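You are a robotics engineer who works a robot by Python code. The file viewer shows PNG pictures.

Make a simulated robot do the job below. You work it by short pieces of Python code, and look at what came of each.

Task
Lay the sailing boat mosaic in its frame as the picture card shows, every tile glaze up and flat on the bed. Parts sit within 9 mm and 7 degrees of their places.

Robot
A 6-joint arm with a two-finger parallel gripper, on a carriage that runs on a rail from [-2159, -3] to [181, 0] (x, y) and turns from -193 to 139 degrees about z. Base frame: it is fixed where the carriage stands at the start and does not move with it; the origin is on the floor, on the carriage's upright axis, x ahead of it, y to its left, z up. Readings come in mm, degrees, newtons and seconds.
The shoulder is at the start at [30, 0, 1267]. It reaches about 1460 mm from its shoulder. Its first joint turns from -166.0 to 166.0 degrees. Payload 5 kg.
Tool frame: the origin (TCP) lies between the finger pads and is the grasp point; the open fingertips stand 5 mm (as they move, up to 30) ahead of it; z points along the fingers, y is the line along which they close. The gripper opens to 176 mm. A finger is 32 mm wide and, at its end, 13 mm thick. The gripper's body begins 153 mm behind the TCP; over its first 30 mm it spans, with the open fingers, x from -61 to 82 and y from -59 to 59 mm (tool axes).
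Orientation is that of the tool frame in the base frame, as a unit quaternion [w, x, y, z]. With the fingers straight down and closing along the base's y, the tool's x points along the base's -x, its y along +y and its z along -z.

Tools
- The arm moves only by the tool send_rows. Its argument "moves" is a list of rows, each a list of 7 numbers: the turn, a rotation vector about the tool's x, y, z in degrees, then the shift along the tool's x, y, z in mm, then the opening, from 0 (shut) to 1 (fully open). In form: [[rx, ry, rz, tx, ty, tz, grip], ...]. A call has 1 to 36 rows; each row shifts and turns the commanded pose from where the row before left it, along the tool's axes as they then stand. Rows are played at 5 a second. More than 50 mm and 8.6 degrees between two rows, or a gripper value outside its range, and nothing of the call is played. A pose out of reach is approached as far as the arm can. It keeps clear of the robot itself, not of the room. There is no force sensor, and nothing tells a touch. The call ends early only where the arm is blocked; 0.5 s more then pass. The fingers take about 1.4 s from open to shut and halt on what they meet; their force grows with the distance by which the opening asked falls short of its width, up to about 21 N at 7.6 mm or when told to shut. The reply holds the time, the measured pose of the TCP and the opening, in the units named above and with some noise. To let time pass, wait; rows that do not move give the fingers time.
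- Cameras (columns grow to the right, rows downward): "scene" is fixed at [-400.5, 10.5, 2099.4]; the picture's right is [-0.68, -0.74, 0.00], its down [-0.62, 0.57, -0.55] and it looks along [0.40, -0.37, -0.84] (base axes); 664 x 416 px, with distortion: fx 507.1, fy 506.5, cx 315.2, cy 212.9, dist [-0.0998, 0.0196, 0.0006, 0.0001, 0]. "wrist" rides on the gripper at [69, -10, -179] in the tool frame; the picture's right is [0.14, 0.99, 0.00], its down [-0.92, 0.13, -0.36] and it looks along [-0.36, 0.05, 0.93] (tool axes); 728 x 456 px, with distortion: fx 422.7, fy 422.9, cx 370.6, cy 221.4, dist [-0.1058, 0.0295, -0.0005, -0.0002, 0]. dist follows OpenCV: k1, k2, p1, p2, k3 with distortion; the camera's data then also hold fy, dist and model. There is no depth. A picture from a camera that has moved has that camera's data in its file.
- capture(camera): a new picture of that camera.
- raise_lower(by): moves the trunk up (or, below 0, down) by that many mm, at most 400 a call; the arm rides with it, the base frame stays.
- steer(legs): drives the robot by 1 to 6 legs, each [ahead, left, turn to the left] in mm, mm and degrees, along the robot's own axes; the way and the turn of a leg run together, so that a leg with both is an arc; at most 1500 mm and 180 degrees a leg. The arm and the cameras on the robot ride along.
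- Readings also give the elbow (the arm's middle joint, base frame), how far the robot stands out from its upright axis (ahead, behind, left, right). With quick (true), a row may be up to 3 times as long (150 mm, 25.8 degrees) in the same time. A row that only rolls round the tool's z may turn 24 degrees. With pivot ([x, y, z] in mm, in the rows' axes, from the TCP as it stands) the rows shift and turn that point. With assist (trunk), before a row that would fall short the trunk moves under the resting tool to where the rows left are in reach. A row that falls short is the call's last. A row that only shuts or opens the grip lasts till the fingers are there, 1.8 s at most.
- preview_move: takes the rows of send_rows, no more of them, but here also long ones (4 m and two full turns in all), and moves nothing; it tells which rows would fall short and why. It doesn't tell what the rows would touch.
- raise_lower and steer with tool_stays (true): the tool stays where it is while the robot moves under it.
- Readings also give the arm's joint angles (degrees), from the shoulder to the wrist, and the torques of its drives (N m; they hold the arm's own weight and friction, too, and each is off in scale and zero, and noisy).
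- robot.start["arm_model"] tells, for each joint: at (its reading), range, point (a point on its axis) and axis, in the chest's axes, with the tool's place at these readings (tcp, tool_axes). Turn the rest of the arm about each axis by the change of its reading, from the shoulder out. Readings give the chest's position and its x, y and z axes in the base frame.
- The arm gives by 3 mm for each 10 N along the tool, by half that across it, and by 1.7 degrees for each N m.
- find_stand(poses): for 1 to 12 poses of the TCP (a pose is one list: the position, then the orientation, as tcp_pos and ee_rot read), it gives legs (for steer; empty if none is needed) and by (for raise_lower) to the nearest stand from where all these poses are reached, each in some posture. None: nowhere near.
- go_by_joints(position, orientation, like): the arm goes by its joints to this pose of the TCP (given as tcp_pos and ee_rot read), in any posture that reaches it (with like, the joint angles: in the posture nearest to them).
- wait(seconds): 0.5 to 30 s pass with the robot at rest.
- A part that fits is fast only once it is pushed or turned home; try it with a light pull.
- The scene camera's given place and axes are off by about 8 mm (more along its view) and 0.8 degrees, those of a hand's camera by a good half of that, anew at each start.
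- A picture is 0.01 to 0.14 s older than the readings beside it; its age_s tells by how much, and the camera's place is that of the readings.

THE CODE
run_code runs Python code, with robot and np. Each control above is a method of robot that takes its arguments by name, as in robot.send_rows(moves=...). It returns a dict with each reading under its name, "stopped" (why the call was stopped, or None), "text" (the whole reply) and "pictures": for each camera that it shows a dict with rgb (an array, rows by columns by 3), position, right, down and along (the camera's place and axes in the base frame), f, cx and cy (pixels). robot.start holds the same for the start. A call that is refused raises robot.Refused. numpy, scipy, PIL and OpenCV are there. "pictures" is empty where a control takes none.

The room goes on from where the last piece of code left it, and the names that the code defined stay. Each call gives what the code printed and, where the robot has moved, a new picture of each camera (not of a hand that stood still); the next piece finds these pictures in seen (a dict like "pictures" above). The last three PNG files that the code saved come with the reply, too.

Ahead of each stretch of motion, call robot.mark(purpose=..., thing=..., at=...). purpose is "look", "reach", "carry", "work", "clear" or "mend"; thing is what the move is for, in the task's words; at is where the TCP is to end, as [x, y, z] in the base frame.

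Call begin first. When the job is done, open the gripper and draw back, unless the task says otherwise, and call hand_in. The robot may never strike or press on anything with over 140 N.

Request:
begin()

```text
The code runs in /workdir/runs/start0.
time: 0.0
tcp_pos: [631.8, -259.6, 1169.9]
ee_rot: [0.0, -0.001, 1.0, 0.0]
grip_width: 176.0
joint angles: [23.3, 25.4, 0.0, 114.9, 0.0, 39.7, -23.3]
joint torques: [-0.07, -49.78, -0.65, -24.27, 0.15, 0.72, 0.75]
elbow: [322.2, -127.4, 1834.2]
trunk travel left (down, up): [-234.0, 116.0]
robot x, y, heading: [-1.6, 0.7, -0.1]
stands out: [701.0, 2389.0, 279.0, 379.0]
chest position: [-0.1, 0.2, 1266.8]
chest axes: [[1.0, 0.0, 0.0], [0.0, 1.0, 0.0], [0.0, 0.0, 1.0]]
at 0 s; pictures: scene, wrist
```

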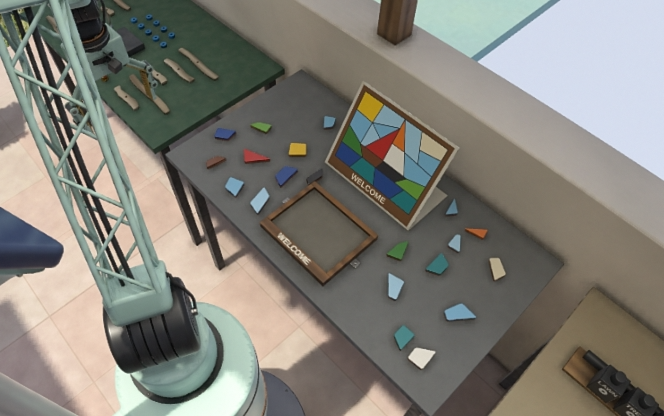

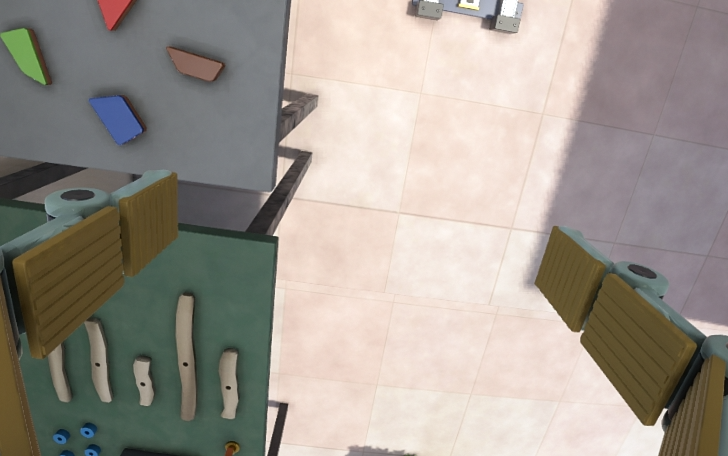

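```python
import cv2, json
from PIL import Image
s=robot.start
for k,v in s.items():
    if k!='pictures': print(k, v)
for c,p in s['pictures'].items():
    print(c,{k:(v if k!='rgb' else v.shape) for k,v in p.items()})
im=s['pictures']['scene']['rgb']
Image.fromarray(im[60:416,150:580]).resize((430*3,356*3),Image.LANCZOS).save('a.png')
Image.fromarray(im[70:240,310:470]).resize((160*7,170*7),Image.LANCZOS).save('b.png')
import os; print(os.listdir('.'))
```

```text
stopped None
text time: 0.0
tcp_pos: [631.8, -259.6, 1169.9]
ee_rot: [0.0, -0.001, 1.0, 0.0]
grip_width: 176.0
joint angles: [23.3, 25.4, 0.0, 114.9, 0.0, 39.7, -23.3]
joint torques: [-0.07, -49.78, -0.65, -24.27, 0.15, 0.72, 0.75]
elbow: [322.2, -127.4, 1834.2]
trunk travel left (down, up): [-234.0, 116.0]
robot x, y, heading: [-1.6, 0.7, -0.1]
stands out: [701.0, 2389.0, 279.0, 379.0]
chest position: [-0.1, 0.2, 1266.8]
chest axes: [[1.0, 0.0, 0.0], [0.0, 1.0, 0.0], [0.0, 0.0, 1.0]]
time 0.0
tcp_pos [631.8, -259.6, 1169.9]
ee_rot [0.0, -0.001, 1.0, 0.0]
grip_width 176.0
joint angles [23.3, 25.4, 0.0, 114.9, 0.0, 39.7, -23.3]
joint torques [-0.07, -49.78, -0.65, -24.27, 0.15, 0.72, 0.75]
elbow [322.2, -127.4, 1834.2]
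trunk travel left (down, up) [-234.0, 116.0]
robot x, y, heading [-1.6, 0.7, -0.1]
stands out [701.0, 2389.0, 279.0, 379.0]
chest position [-0.1, 0.2, 1266.8]
chest axes [[1.0, 0.0, 0.0], [0.0, 1.0, 0.0], [0.0, 0.0, 1.0]]
arm_model {'at': [23.35, 25.4, 0.0, 114.86, 0.0, 39.75, -23.34], 'range': [[-164.0, 164.0], [-84.0, 118.0], [0.0, 0.0], [2.0, 147.0], [-164.0, 164.0], [-115.0, 115.0], [-172.0, 172.0]], 'point': [[30.0, 0.0, -178.0], [30.0, 0.0, 0.0], [106.8, -33.1, 176.0], [323.1, -126.5, 567.5], [443.3, -178.4, 480.5], [631.0, -259.4, 234.6], [631.0, -259.4, 164.6]], 'axis': [[0.0, 0.0, -1.0], [0.3963, 0.9181, 0.0], [0.0, 0.0, 0.0], [0.3963, 0.9181, 0.0], [0.587, -0.2534, -0.7689], [0.3963, 0.9181, 0.0], [0.0, 0.0, -1.0]], 'slides': [False, False, False, False, False, False, False], 'tcp': [631.0, -259.4, -98.4], 'tool_axes': [[-1.0, 0.0, 0.0], [0.0, 1.0, 0.0], [0.0, 0.0, -1.0]]}
scene {'position': array([-400.5,   10.5, 2099.4]), 'right': array([-0.6764, -0.7366,  0.    ]), 'down': array([-0.6164,  0.566 , -0.5474]), 'along': array([ 0.4032, -0.3703, -0.8368]), 'f': 507.1, 'cx': 315.2, 'cy': 212.9, 'fy': 506.5, 'dist': array([-0.0998,  0.0196,  0.0006,  0.0001,  0.    ]), 'model': 'radial', 'age_s': 0.117, 'rgb': (416, 664, 3)}
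wrist {'position': array([ 562.1, -269.5, 1348.2]), 'right': array([-0.1386,  0.9903,  0.0014]), 'down': array([0.9228, 0.1287, 0.3632]), 'along': array([ 0.3595,  0.0516, -0.9317]), 'f': 422.7, 'cx': 370.6, 'cy': 221.4, 'fy': 422.9, 'dist': array([-0.1058,  0.0295, -0.0005, -0.0002,  0.    ]), 'model': 'radial', 'age_s': 0.098, 'rgb': (456, 728, 3)}
['now.json', '.link', '.new', 'a.png', '.mark', '.shown', 'printed.txt', 'pics', 'b.png']
at 0 s; pictures: a.png, b.png
```

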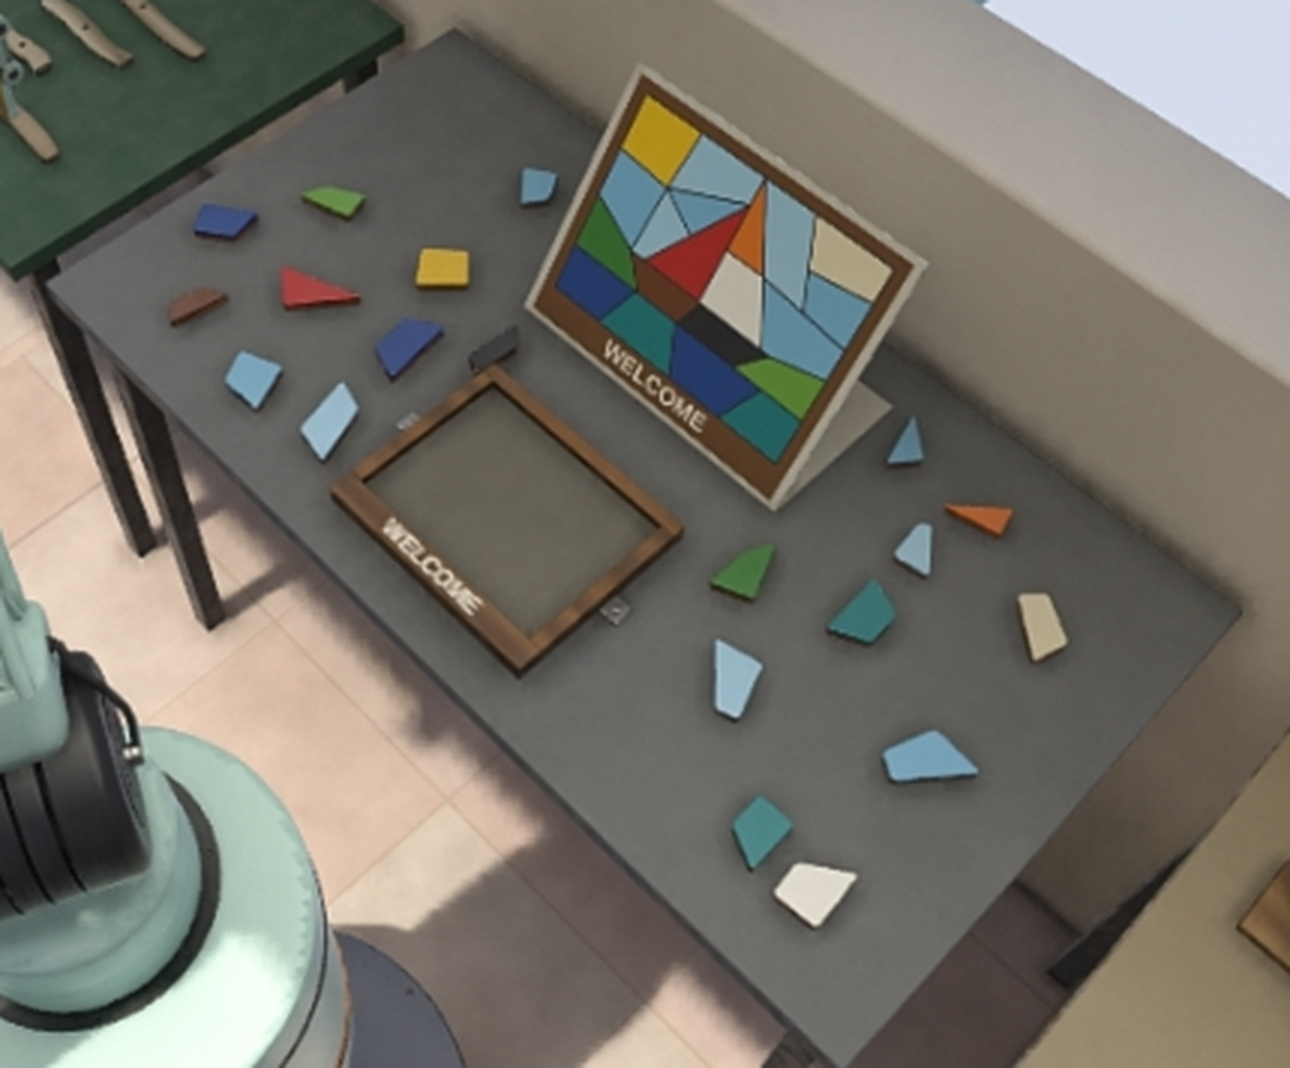

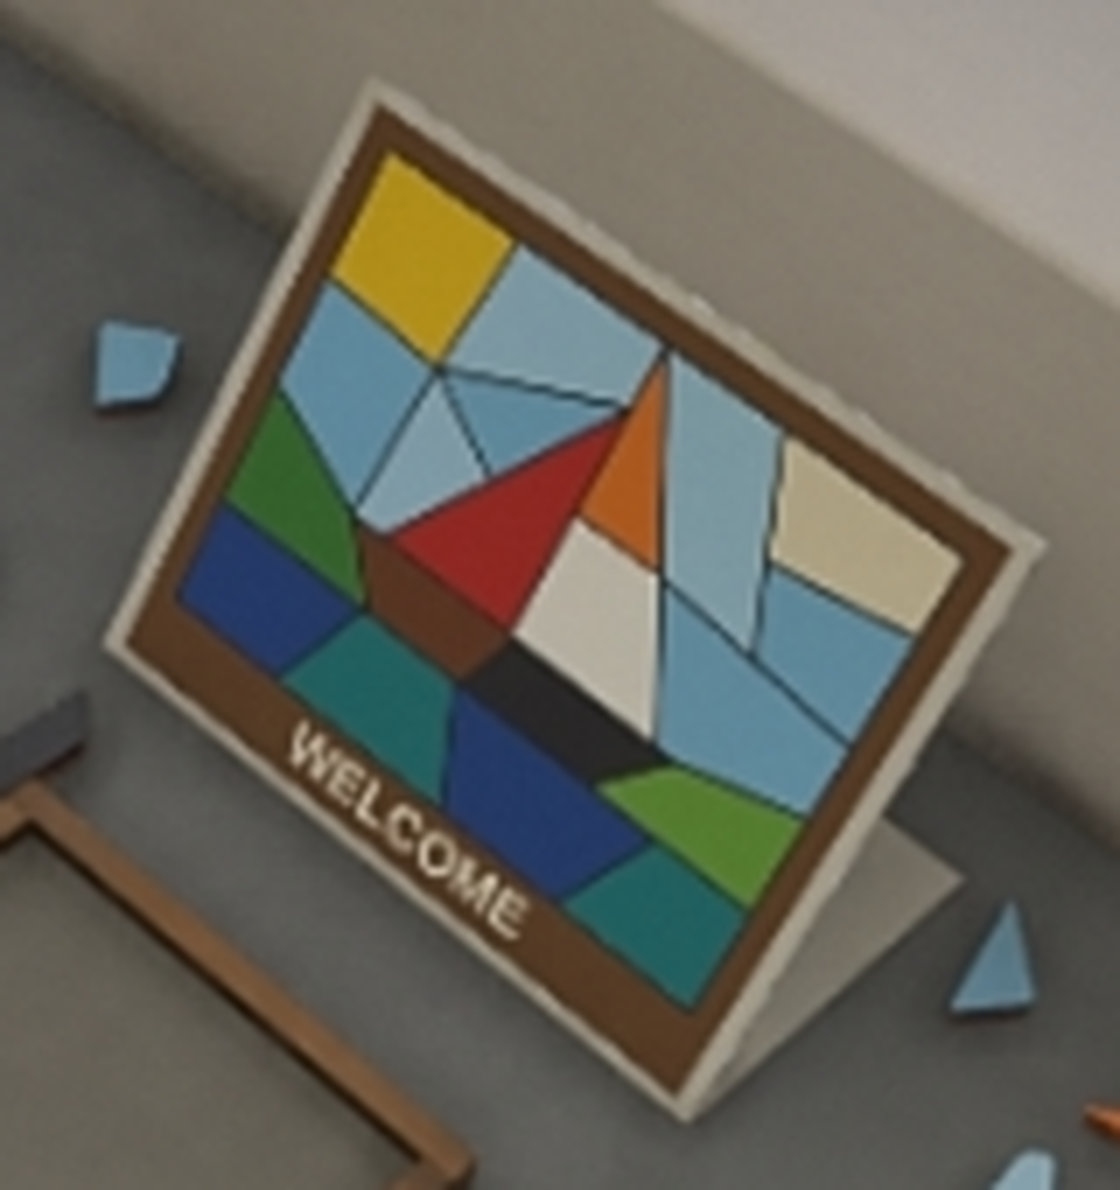

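```python
from scipy.spatial.transform import Rotation as Rot
from scipy.optimize import least_squares, minimize
def cap(c,n=1):
    ps=[robot.capture(camera=c) for i in range(n)]
    p=dict(ps[-1]['pictures'][c])
    p['rgb']=np.mean([q['pictures'][c]['rgb'].astype(np.float32) for q in ps],0)
    for k in ['position','right','down','along']:
        p[k]=np.mean([q['pictures'][c][k] for q in ps],0)
    p['reply']={k:v for k,v in ps[-1].items() if k!='pictures'}
    return p
def KK(p): return np.array([[p['f'],0,p['cx']],[0,p['fy'],p['cy']],[0,0,1.]])
def RC(p): return np.array([p['right'],p['down'],p['along']]).T
def rays(p,uv):
    uv=np.array(uv,float).reshape(-1,1,2)
    n=cv2.undistortPointsIter(uv,KK(p),np.array(p['dist']),None,None,(3,50,1e-9)).reshape(-1,2)
    d=np.c_[n,np.ones(len(n))]@RC(p).T
    return d/np.linalg.norm(d,axis=1)[:,None]
def onz(p,uv,z):
    d=rays(p,uv); o=np.array(p['position'])
    return o+d*((z-o[2])/d[:,2])[:,None]
def proj(p,X):
    X=np.array(X,float).reshape(-1,3)
    c=(X-np.array(p['position']))@RC(p)
    x=c[:,0]/c[:,2]; y=c[:,1]/c[:,2]; k1,k2,p1,p2,k3=p['dist']; r2=x*x+y*y
    f=1+k1*r2+k2*r2**2+k3*r2**3
    xd=x*f+2*p1*x*y+p2*(r2+2*x*x); yd=y*f+p1*(r2+2*y*y)+2*p2*x*y
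    return np.c_[p['f']*xd+p['cx'],p['fy']*yd+p['cy']]
def tri(obs):
    A=np.zeros((3,3));b=np.zeros(3)
    for p,uv in obs:
        d=rays(p,[uv])[0];M=np.eye(3)-np.outer(d,d);A+=M;b+=M@p['position']
    X=np.linalg.solve(A,b)
    return X,[np.round(proj(p,X)[0]-uv,1) for p,uv in obs]
def save(im,name,scale=1):
    im=np.clip(im,0,255).astype(np.uint8)
    if scale!=1: im=cv2.resize(im,None,fx=scale,fy=scale,interpolation=cv2.INTER_CUBIC)
    Image.fromarray(im).save(name)
r=robot.capture(camera='scene'); print(r.keys()); print(r['text'])
S0=cap('scene',10); W0=cap('wrist',5)
print(S0['reply']['text'])
for n,a,b in [('dblue',(224.5,133),(117,117)),('green',(261,126.5),(25,53)),('brown',(215.5,161.5),(195,63)),('corner',(165.3,155.5),(274,191))]:
    print(n,tri([(S0,a),(W0,b)]))
save(W0['rgb'][0:220,0:330],'a.png',4)
```

```text
dict_keys(['stopped', 'text', 'taken', 'pictures'])
taken
taken
dblue (array([ 663.84486889, -559.16282457,  827.9647973 ]), [array([ 1.9, -3.5]), array([11.5, -1.9])])
green (array([ 597.35064573, -663.28984655,  838.17180593]), [array([ 1.4, -4. ]), array([13.2, -2.7])])
brown (array([ 592.47064364, -468.12313532,  811.528518  ]), [array([ 2.4, -2.8]), array([10.3,  0.6])])
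corner (array([ 758.84337497, -369.97785032,  771.03932547]), [array([ 2.8, -1.7]), array([7.7, 1.8])])
at 0 s; pictures: a.png
```

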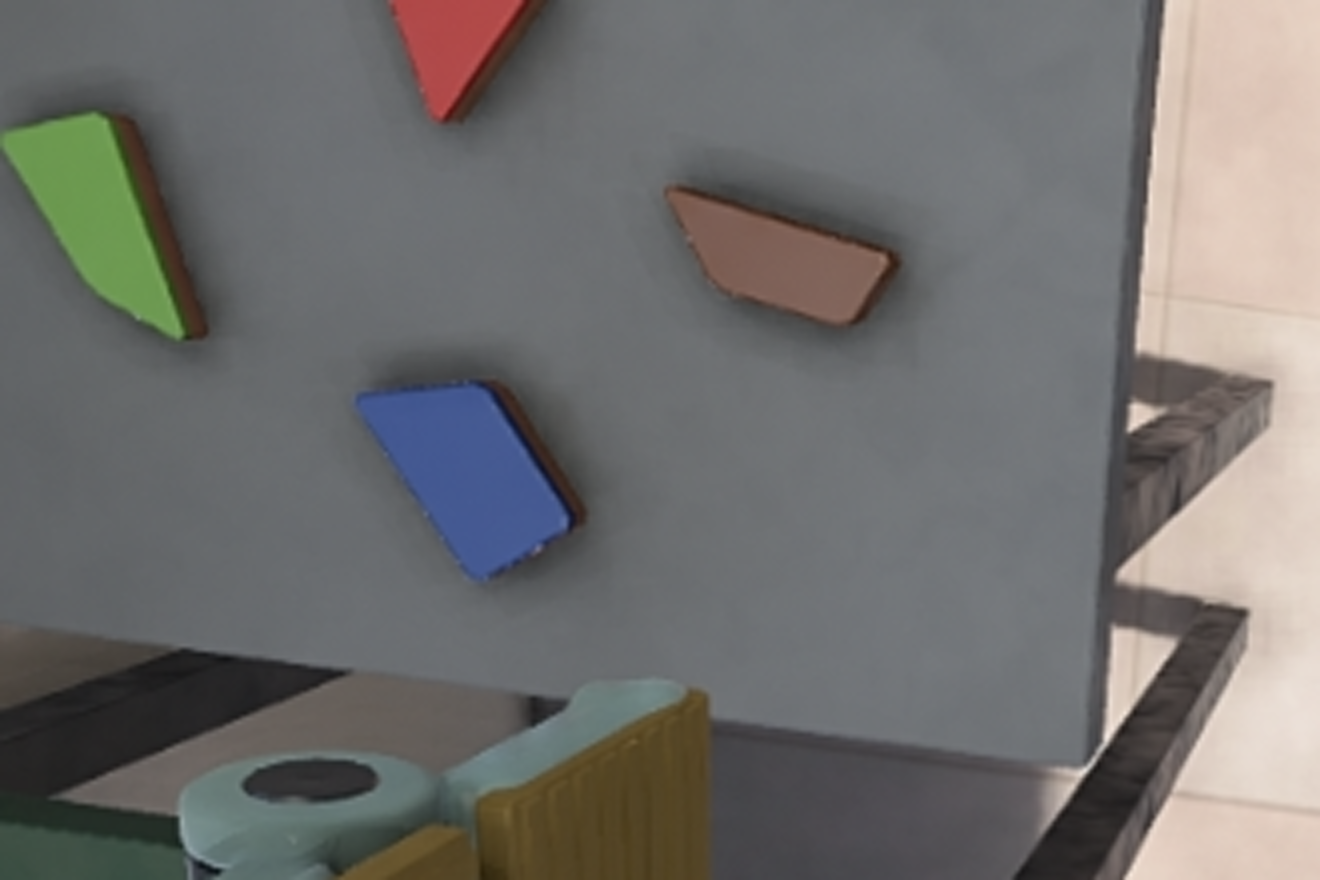

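```python
def ortho(p,x0,x1,y0,y1,z,res):
    # image: right = -x , up = -y  (as seen from the robot's side of the table)
    xs=np.arange(x1,x0,-res); ys=np.arange(y0,y1,res)
    X,Y=np.meshgrid(xs,ys)
    uv=proj(p,np.c_[X.ravel(),Y.ravel(),np.full(X.size,z)]).astype(np.float32)
    return cv2.remap(p['rgb'].astype(np.float32),uv[:,0].reshape(X.shape),uv[:,1].reshape(X.shape),cv2.INTER_CUBIC)
o=ortho(S0,-600,800,-1050,-250,800,1.0); save(o,'a.png')
for n,uv in [('tab',[(165.3,155.5),(302,69.5),(563.5,263)]),('frame out',[(260.5,223),(314.5,181.5),(377.5,236),(323.5,283)]),('card bot',[(325,161.5),(408,229)])]:
    print(n,np.round(onz(S0,uv,800)))
# card
c=np.array([(388,152),(965,562),(695,1012),(177,598)])/7+[310,70]-0.43
n=cv2.undistortPoints(c.reshape(-1,1,2),KK(S0),S0['dist'],P=KK(S0)).reshape(-1,2)
H=cv2.getPerspectiveTransform(np.float32([(100,100),(1100,100),(1100,900),(100,900)]),np.float32(n))
und=cv2.undistort(S0['rgb'],KK(S0),S0['dist'])
save(cv2.warpPerspective(und,H,(1200,1050),flags=cv2.INTER_CUBIC|cv2.WARP_INVERSE_MAP),'b.png')
```

```text
tab [[ 734. -351.  800.]
 [ 739. -968.  800.]
 [-399. -984.  800.]]
frame out [[ 311. -418.  800.]
 [ 315. -644.  800.]
 [  39. -646.  800.]
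 [  36. -422.  800.]]
card bot [[ 353. -725.  800.]
 [  -6. -731.  800.]]
at 0 s; pictures: a.png, b.png
```

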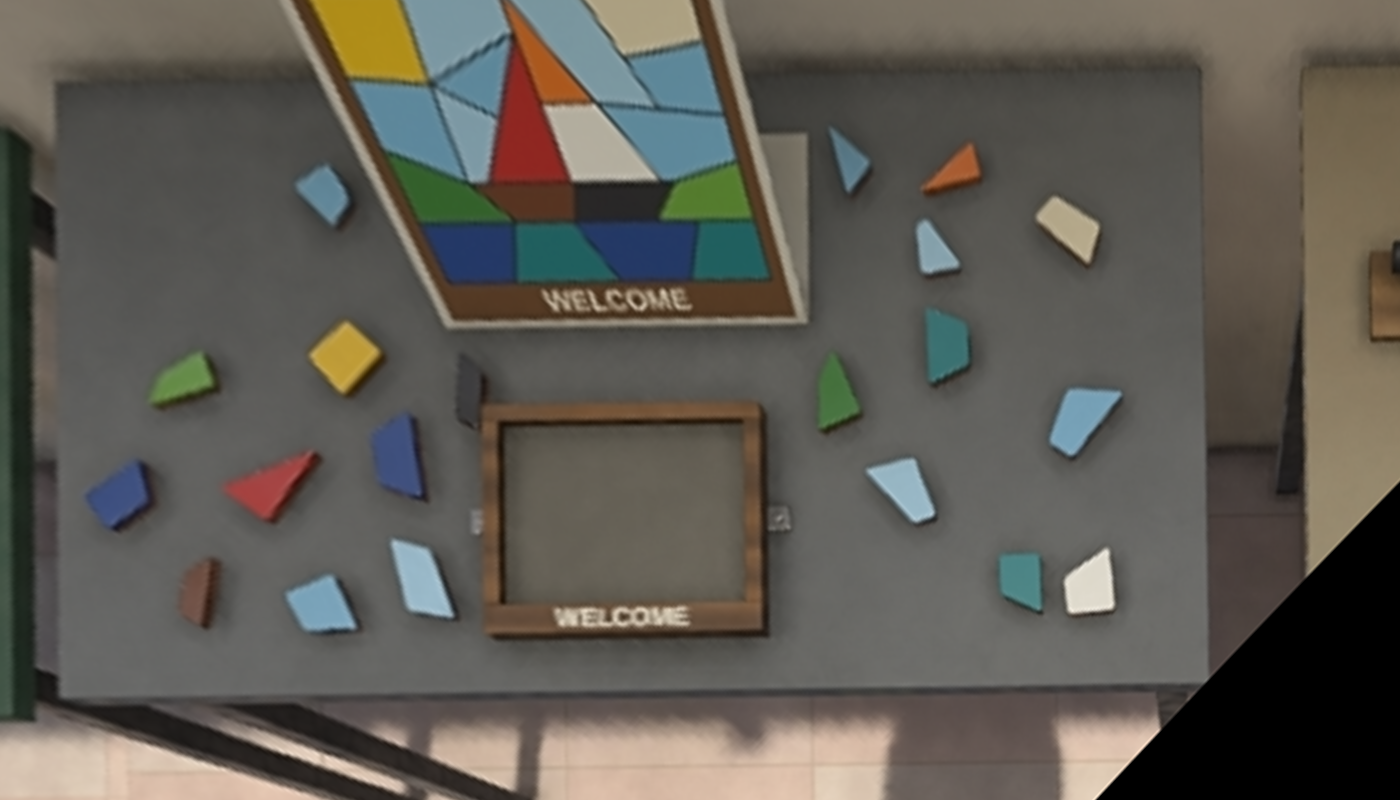

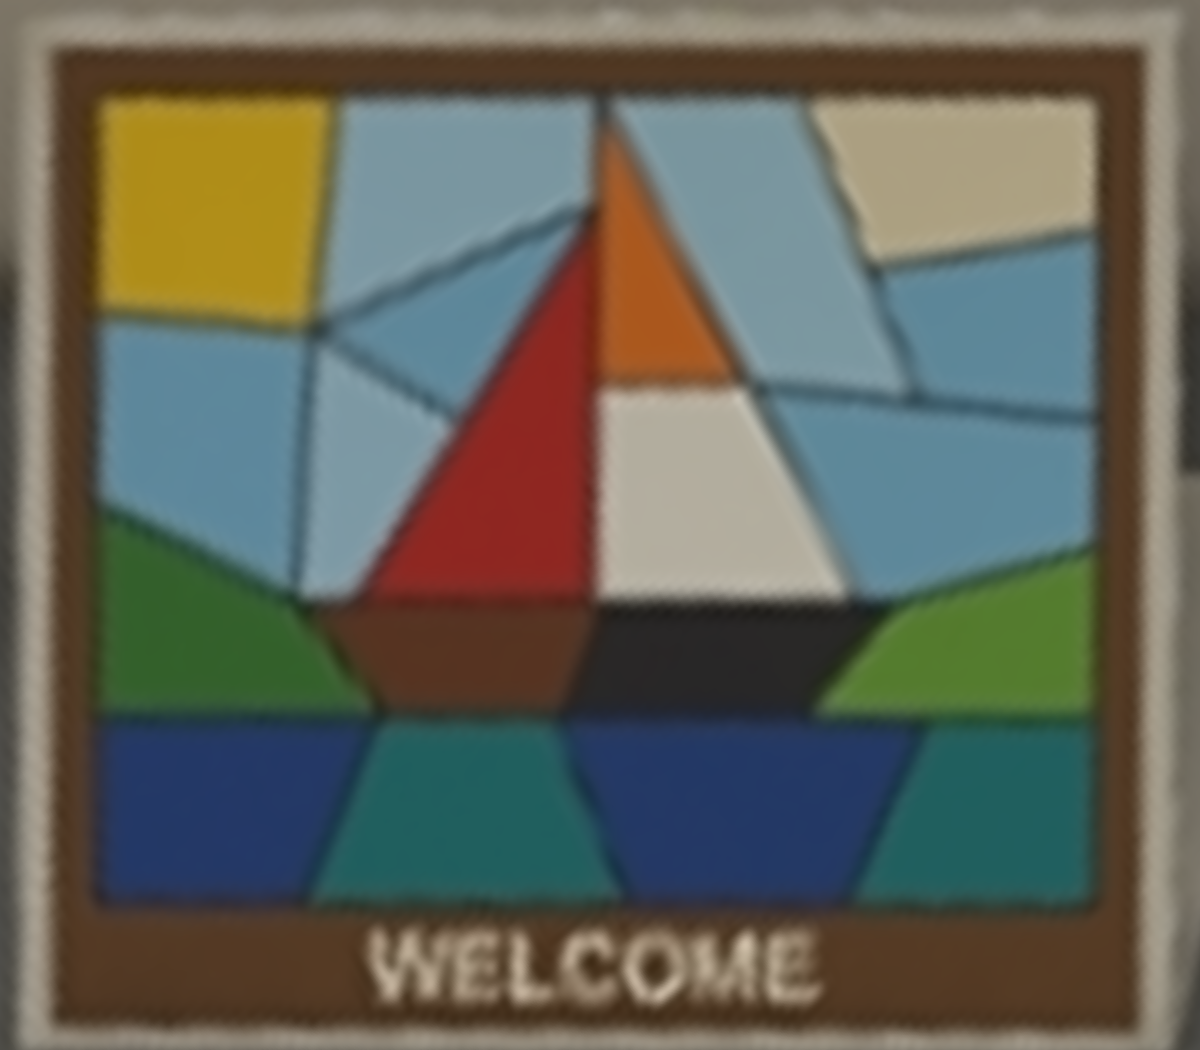

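```python
def Rdown(psi):
    a=np.radians(psi); x=np.array([np.cos(a),np.sin(a),0]); z=np.array([0,0,-1.]); return np.c_[x,np.cross(z,x),z]
def q2R(q): return Rot.from_quat([q[1],q[2],q[3],q[0]]).as_matrix()
CMD={'p':np.array(s['tcp_pos'],float),'psi':180.1,'R':q2R(s['ee_rot']),'g':1.0}
CMD['psi']=np.degrees(np.arctan2(CMD['R'][1,0],CMD['R'][0,0]))%360
print(CMD)
def rows_from(poses):
    p=CMD['p'].copy();R=CMD['R'].copy();rows=[]
    for (pp,RR,g) in poses:
        t=R.T@(pp-p); rv=np.degrees(Rot.from_matrix(R.T@RR).as_rotvec())
        rows.append([*map(float,rv),*map(float,t),float(g)]); p=pp;R=RR
    return rows
def ease(n):
    # trapezoid-like speed profile
    if n<=2: v=np.ones(n)
    else:
        k=np.arange(n); v=np.minimum(1,np.minimum(k+1,n-k)/2.0)
    return np.cumsum(v)/v.sum()
def line(p,psi,g=None,vmax=46,wmax=8.2):
    p=np.array(p,float); g=CMD['g'] if g is None else g
    for n in range(1,80):
        e=ease(n); d=np.diff(np.r_[0,e]).max()
        if d*np.linalg.norm(p-CMD['p'])<=vmax and d*abs(psi-CMD['psi'])<=wmax: break
    return [(CMD['p']+(p-CMD['p'])*u,Rdown(CMD['psi']+(psi-CMD['psi'])*u),g) for u in e]
LAST={}
def play(poses,psi=None):
    for i in range(0,len(poses),36):
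        ch=poses[i:i+36]
        r=robot.send_rows(moves=rows_from(ch))
        CMD['p'],CMD['R'],CMD['g']=ch[-1][0].copy(),ch[-1][1].copy(),ch[-1][2]
        LAST.clear();LAST.update(r)
        if r['stopped']: print('STOPPED',r['text']); break
    if psi is not None: CMD['psi']=psi
    R=q2R(r['ee_rot'])
    print('t',r['time'],'cmd',np.round(CMD['p'],1),'meas',r['tcp_pos'],'rot err',np.round(np.degrees(Rot.from_matrix(CMD['R'].T@R).as_rotvec()),2),'w',r['grip_width'],'j',r['joint angles'])
    return r
ps=line((500,-470,1020),110)
print(robot.preview_move(moves=rows_from(ps))['text'])
robot.mark(purpose='look',thing='tiles left of the frame',at=[500,-470,1020])
r=play(ps,110); print(r['text']); print(r['pictures'].keys())
W1=cap('wrist',5)
```

```text
{'p': array([ 631.8, -259.6, 1169.9]), 'psi': np.float64(180.11459152082898), 'R': array([[-0.999998, -0.002   ,  0.      ],
       [-0.002   ,  0.999998,  0.      ],
       [-0.      ,  0.      , -1.      ]]), 'g': 1.0}
every row is in reach
t 2.5 cmd [ 500. -470. 1020.] meas [496.7, -469.2, 1016.7] rot err [-0.22  0.29  0.21] w 175.6 j [45.3, 36.9, 0.0, 118.6, 0.7, 24.7, 24.3]
time: 2.5
tcp_pos: [496.7, -469.2, 1016.7]
ee_rot: [-0.001, 0.575, 0.818, 0.003]
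grip_width: 175.6
joint angles: [45.3, 36.9, 0.0, 118.6, 0.7, 24.7, 24.3]
joint torques: [1.73, -56.48, -1.23, -19.71, 0.75, 0.75, 0.45]
elbow: [325.4, -304.1, 1759.5]
joints allow a turn about the tool's z of: [140.0, -190.0]
trunk travel left (down, up): [-234.0, 116.0]
robot x, y, heading: [-1.6, 0.7, -0.1]
stands out: [612.0, 2389.0, 279.0, 542.0]
chest position: [-0.0, 0.4, 1266.9]
chest axes: [[1.0, 0.0001, -0.0001], [-0.0001, 1.0, -0.0002], [0.0001, 0.0002, 1.0]]
dict_keys([])
at 2 s; pictures: scene, wrist
```

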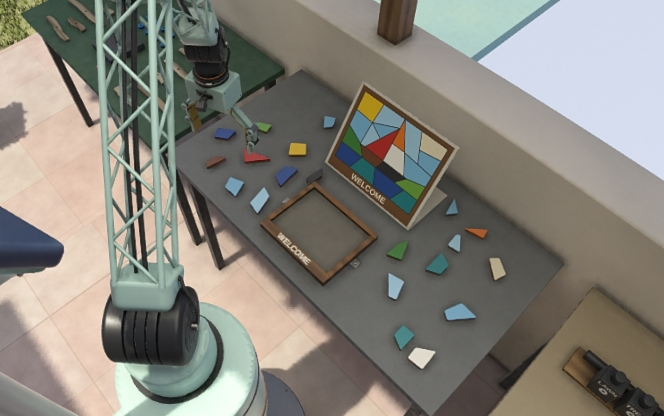

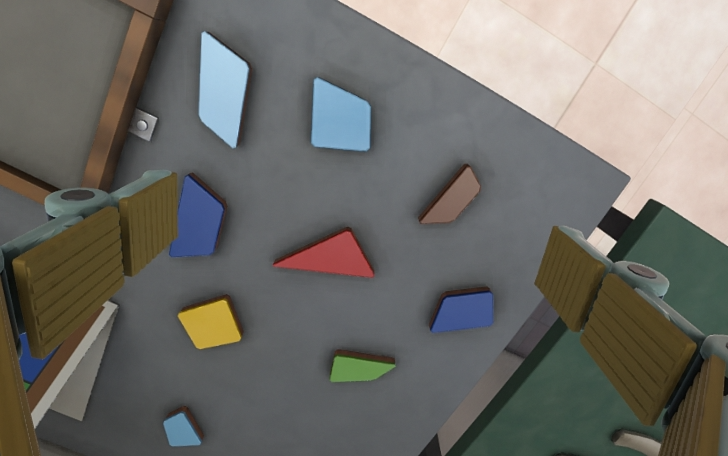

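```python
print(W0['position'],W1['position'],seen['wrist']['position'])
for i in range(4):
    p=robot.capture(camera='wrist')['pictures']['wrist']; print(p['position'],p['right'],p['along'],p['age_s'])
R1=q2R(r['ee_rot']);print(R1.T@(W1['position']-np.array(r['tcp_pos'])), R1.T@RC(W1))
R0=q2R(s['ee_rot']);print(R0.T@(W0['position']-np.array(s['tcp_pos'])), R0.T@RC(W0))
for n,a,b in [('dblue tip',(89,99.5),(430.5,331.5)),('brown tip',(166.7,47),(419,222)),('red tip',(110,30.5),(374,277)),('green tip',(45.5,85),(395.5,364)),('corner',(272,191),(630,177))]:
    print(n,tri([(W0,a),(W1,b)]))
save(W1['rgb'],'a.png',2)
print(open('now.json').read()[:1500]); print(os.listdir('pics'))
```

```text
[ 562.1 -269.5 1348.2] [ 462.5 -408.6 1196.9] [ 462.5 -408.6 1196.9]
[ 462.5 -408.6 1196.9] [0.8849 0.4659 0.0029] [ 0.1692 -0.3156 -0.9338] 0.093
[ 462.5 -408.6 1196.9] [0.8849 0.4659 0.0029] [ 0.1692 -0.3156 -0.9338] 0.093
[ 462.5 -408.6 1196.9] [0.8849 0.4659 0.0029] [ 0.1692 -0.3156 -0.9338] 0.093
[ 462.5 -408.6 1196.9] [0.8849 0.4659 0.0029] [ 0.1692 -0.3156 -0.9338] 0.093
[  69.51624642  -10.9850464  -179.89124559] [[ 0.13877268 -0.92301877 -0.35899424]
 [ 0.99038328  0.12990701  0.04884225]
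 [ 0.00152876 -0.36231454  0.93217596]]
[  69.71966058   -9.76058034 -178.3       ] [[ 0.13661912 -0.92305555 -0.35960248]
 [ 0.99057522  0.12685414  0.0508809 ]
 [-0.0014     -0.3632      0.9317    ]]
dblue tip (array([ 654.64428017, -626.90078125,  803.04430642]), [array([-0.4,  0.1]), array([ 0. , -0.5])])
brown tip (array([ 578.31766817, -521.210606  ,  800.12786696]), [array([ 0.5, -0.3]), array([0.1, 0.7])])
red tip (array([ 566.97115099, -596.71246881,  798.50301683]), [array([-0.8,  0.2]), array([ 0. , -0.9])])
green tip (array([ 642.30339457, -685.44207777,  802.92944981]), [array([-0., -0.]), array([-0. , -0.1])])
corner (array([ 750.51160684, -379.16400978,  791.13183798]), [array([ 0.6, -0.4]), array([0.1, 1. ])])
{"scene": "pics/025_scene", "wrist": "pics/025_wrist"}
['024_wrist.json', '001_scene.png', '029_wrist.png', '016_wrist.json', '009_scene.png', '020_wrist.png', '000_scene.png', '010_scene.png', '011_scene.png', '006_scene.png', '009_scene.json', '002_scene.png', '007_scene.png', '011_scene.json', '021_wrist.json', '000_wrist.json', '000_scene.json', '001_wrist.json', '029_wrist.json', '025_scene.json', '025_wrist.json', '014_wrist.json', '005_scene.png', '027_wrist.json', '001_wrist.png', '013_wrist.png', '017_wrist.json', '005_scene.json', '003_scene.json', '022_wrist.json', '003_scene.png', '000_wrist.png', '025_wrist.png', '023_wrist.json', '027_wrist.png', '023_wrist.png', '006_scene.json', '014_wrist.png', '020_wrist.json', '026_wrist.json', '025_scene.png', '007_scene.json', '026_wrist.png', '015_wrist.json', '022_wrist.png', '028_wrist.json', '008_scene.png', '021_wrist.png', '028_wrist.png', '017_wrist.png', '004_scene.json', '015_wrist.png', '010_scene.json', '016_wrist.png', '002_scene.json', '024_wrist.png', '012_scene.png', '004_scene.png',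 '008_scene.json', '001_scene.json', '013_wrist.json', '012_scene.json']
at 2 s; pictures: a.png
```

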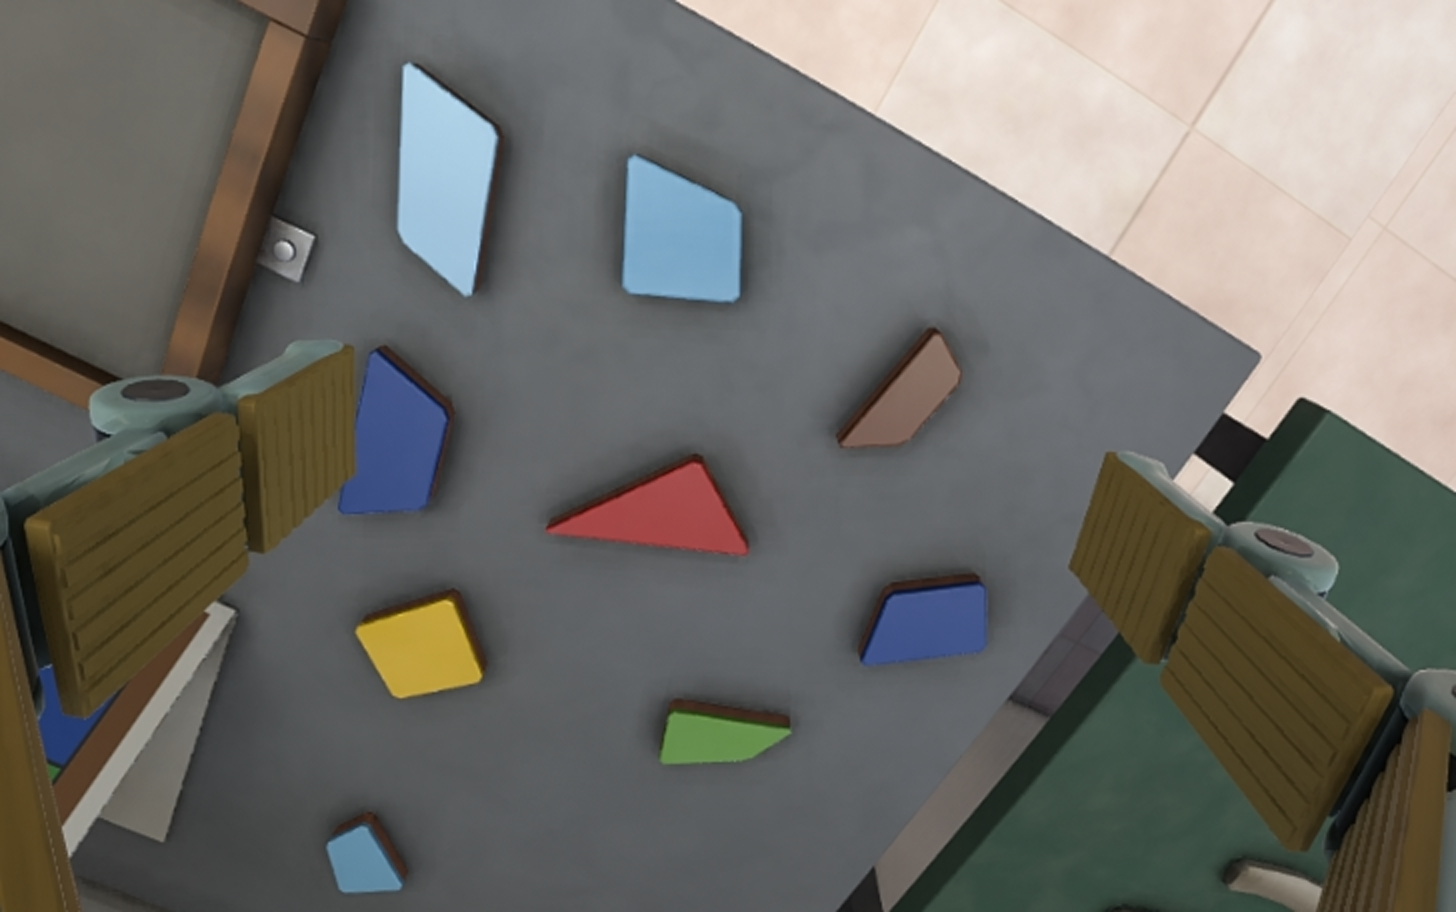

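```python
o=ortho(W1,200,760,-900,-370,801,0.5); save(o,'a.png')
save(W1['rgb'][0:230,0:260],'b.png',5)
```

```text
at 2 s; pictures: a.png, b.png
```

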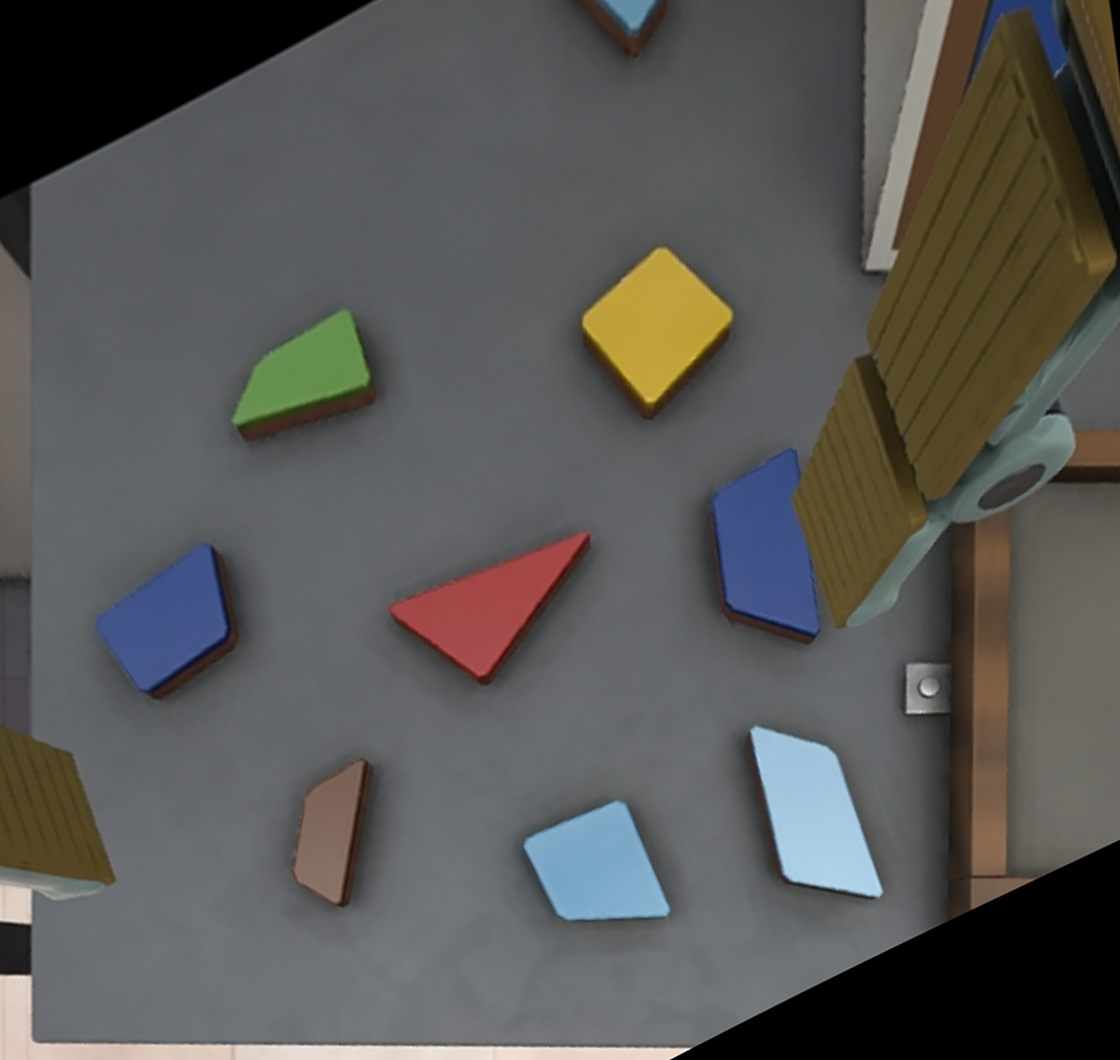

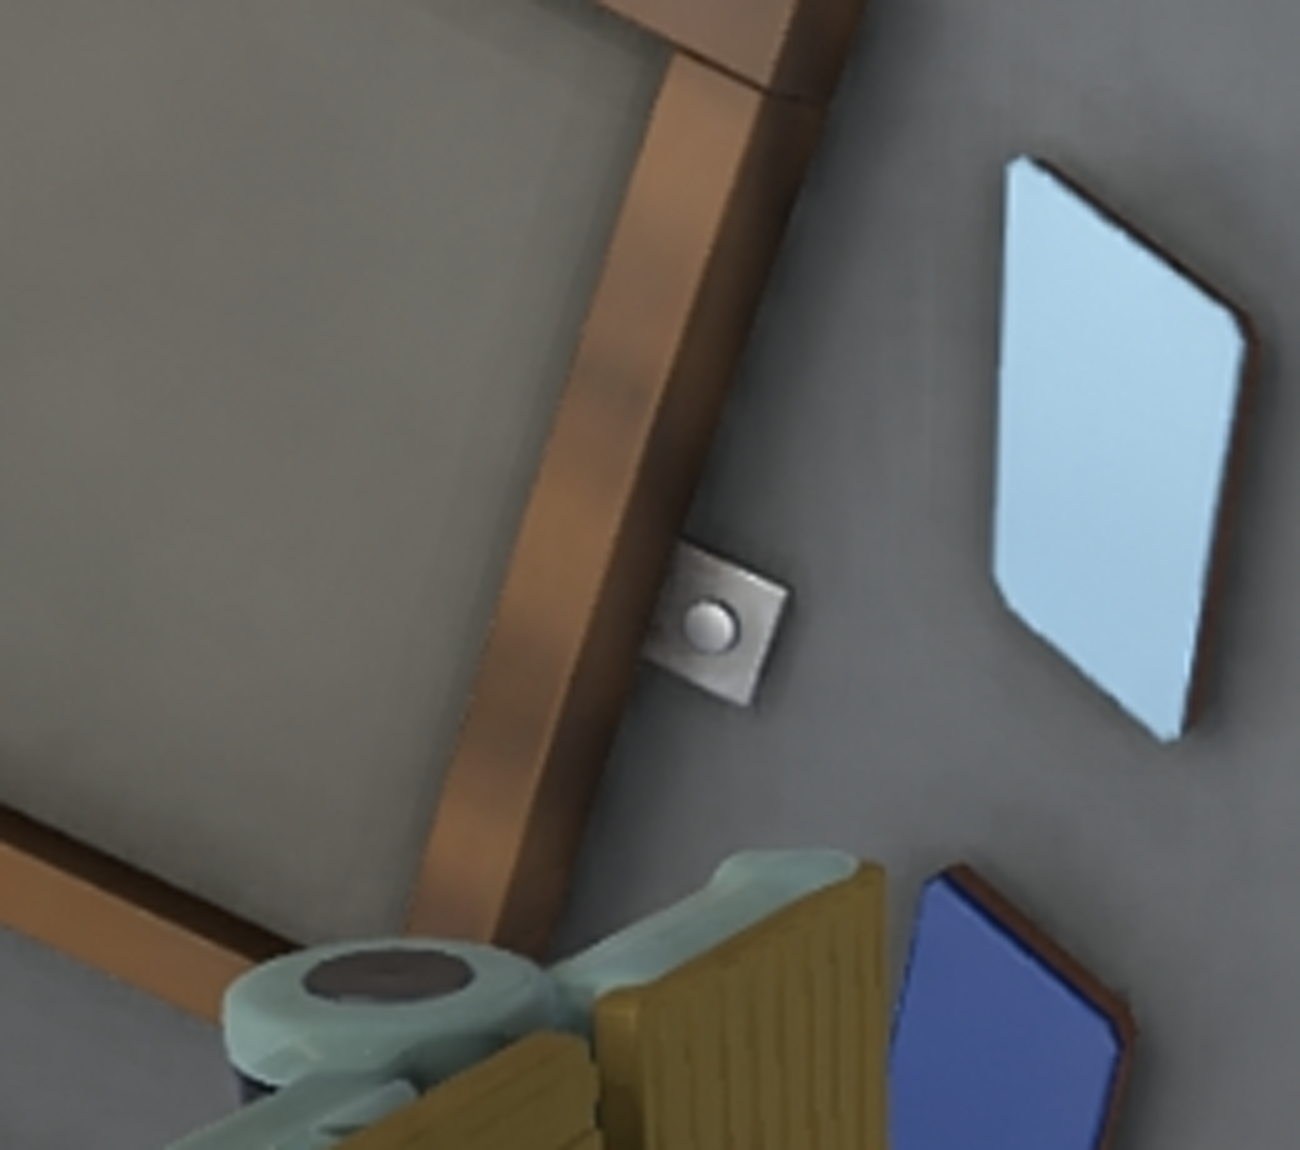

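```python
from scipy.ndimage import map_coordinates, gaussian_filter
S0b=cap('scene',12)
def cardimg(p):
    X,Y=np.meshgrid(np.arange(1200),np.arange(1050))
    q=np.c_[X.ravel(),Y.ravel(),np.ones(X.size)]@H.T; q=q[:,:2]/q[:,2:]
    nn=np.c_[(q[:,0]-p['cx'])/p['f'],(q[:,1]-p['cy'])/p['fy'],np.ones(len(q))]
    uv=proj(dict(p,position=np.zeros(3),right=np.array([1,0,0.]),down=np.array([0,1,0.]),along=np.array([0,0,1.])),nn).astype(np.float32)
    return cv2.remap(p['rgb'].astype(np.float32),uv[:,0].reshape(X.shape),uv[:,1].reshape(X.shape),cv2.INTER_LANCZOS4)
CI=(cardimg(S0)+cardimg(S0b))/2
V=dict(A=(100,100),B=(337,100),C=(603,100),D=(805,100),E=(1100,100),F=(100,317),G=(316,331),H=(598,205),I=(457,424),J=(598,383),K=(750,383),L=(877,270),M=(1100,230),N=(922,400),O=(1100,419),
P=(100,500),Q=(297,603),R=(355,603),S=(598,603),T=(858,603),U=(898,603),V=(1100,543),W=(100,718),X=(378,718),Y=(558,718),Z=(808,718),a=(925,718),b=(1100,718),c=(100,900),d=(305,900),e=(632,900),f=(848,900),g=(1100,900))
CELL=dict(yellow='ABGF',paletop='BCHG',bluetri='GHI',palesm='GIRQ',blueL='FGQP',red='HSR',orange='CKJ',white='JKTS',paletall='CDNK',cream='DEML',bluesm='LMON',blueR='KOVUT',greenD='PQXW',brown='QSYX',black='SUZY',greenL='UVbZ',navyL='WXdc',tealM='XYed',navyM='Yafe',tealR='abgf')
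im=np.clip(CI*1.4,0,255).astype(np.uint8).copy()
for n,c in CELL.items():
    cv2.polylines(im,[np.int32([V[k] for k in c])],True,(255,0,255),1,cv2.LINE_AA)
save(im,'a.png')
```

```text
at 2 s; pictures: a.png
```

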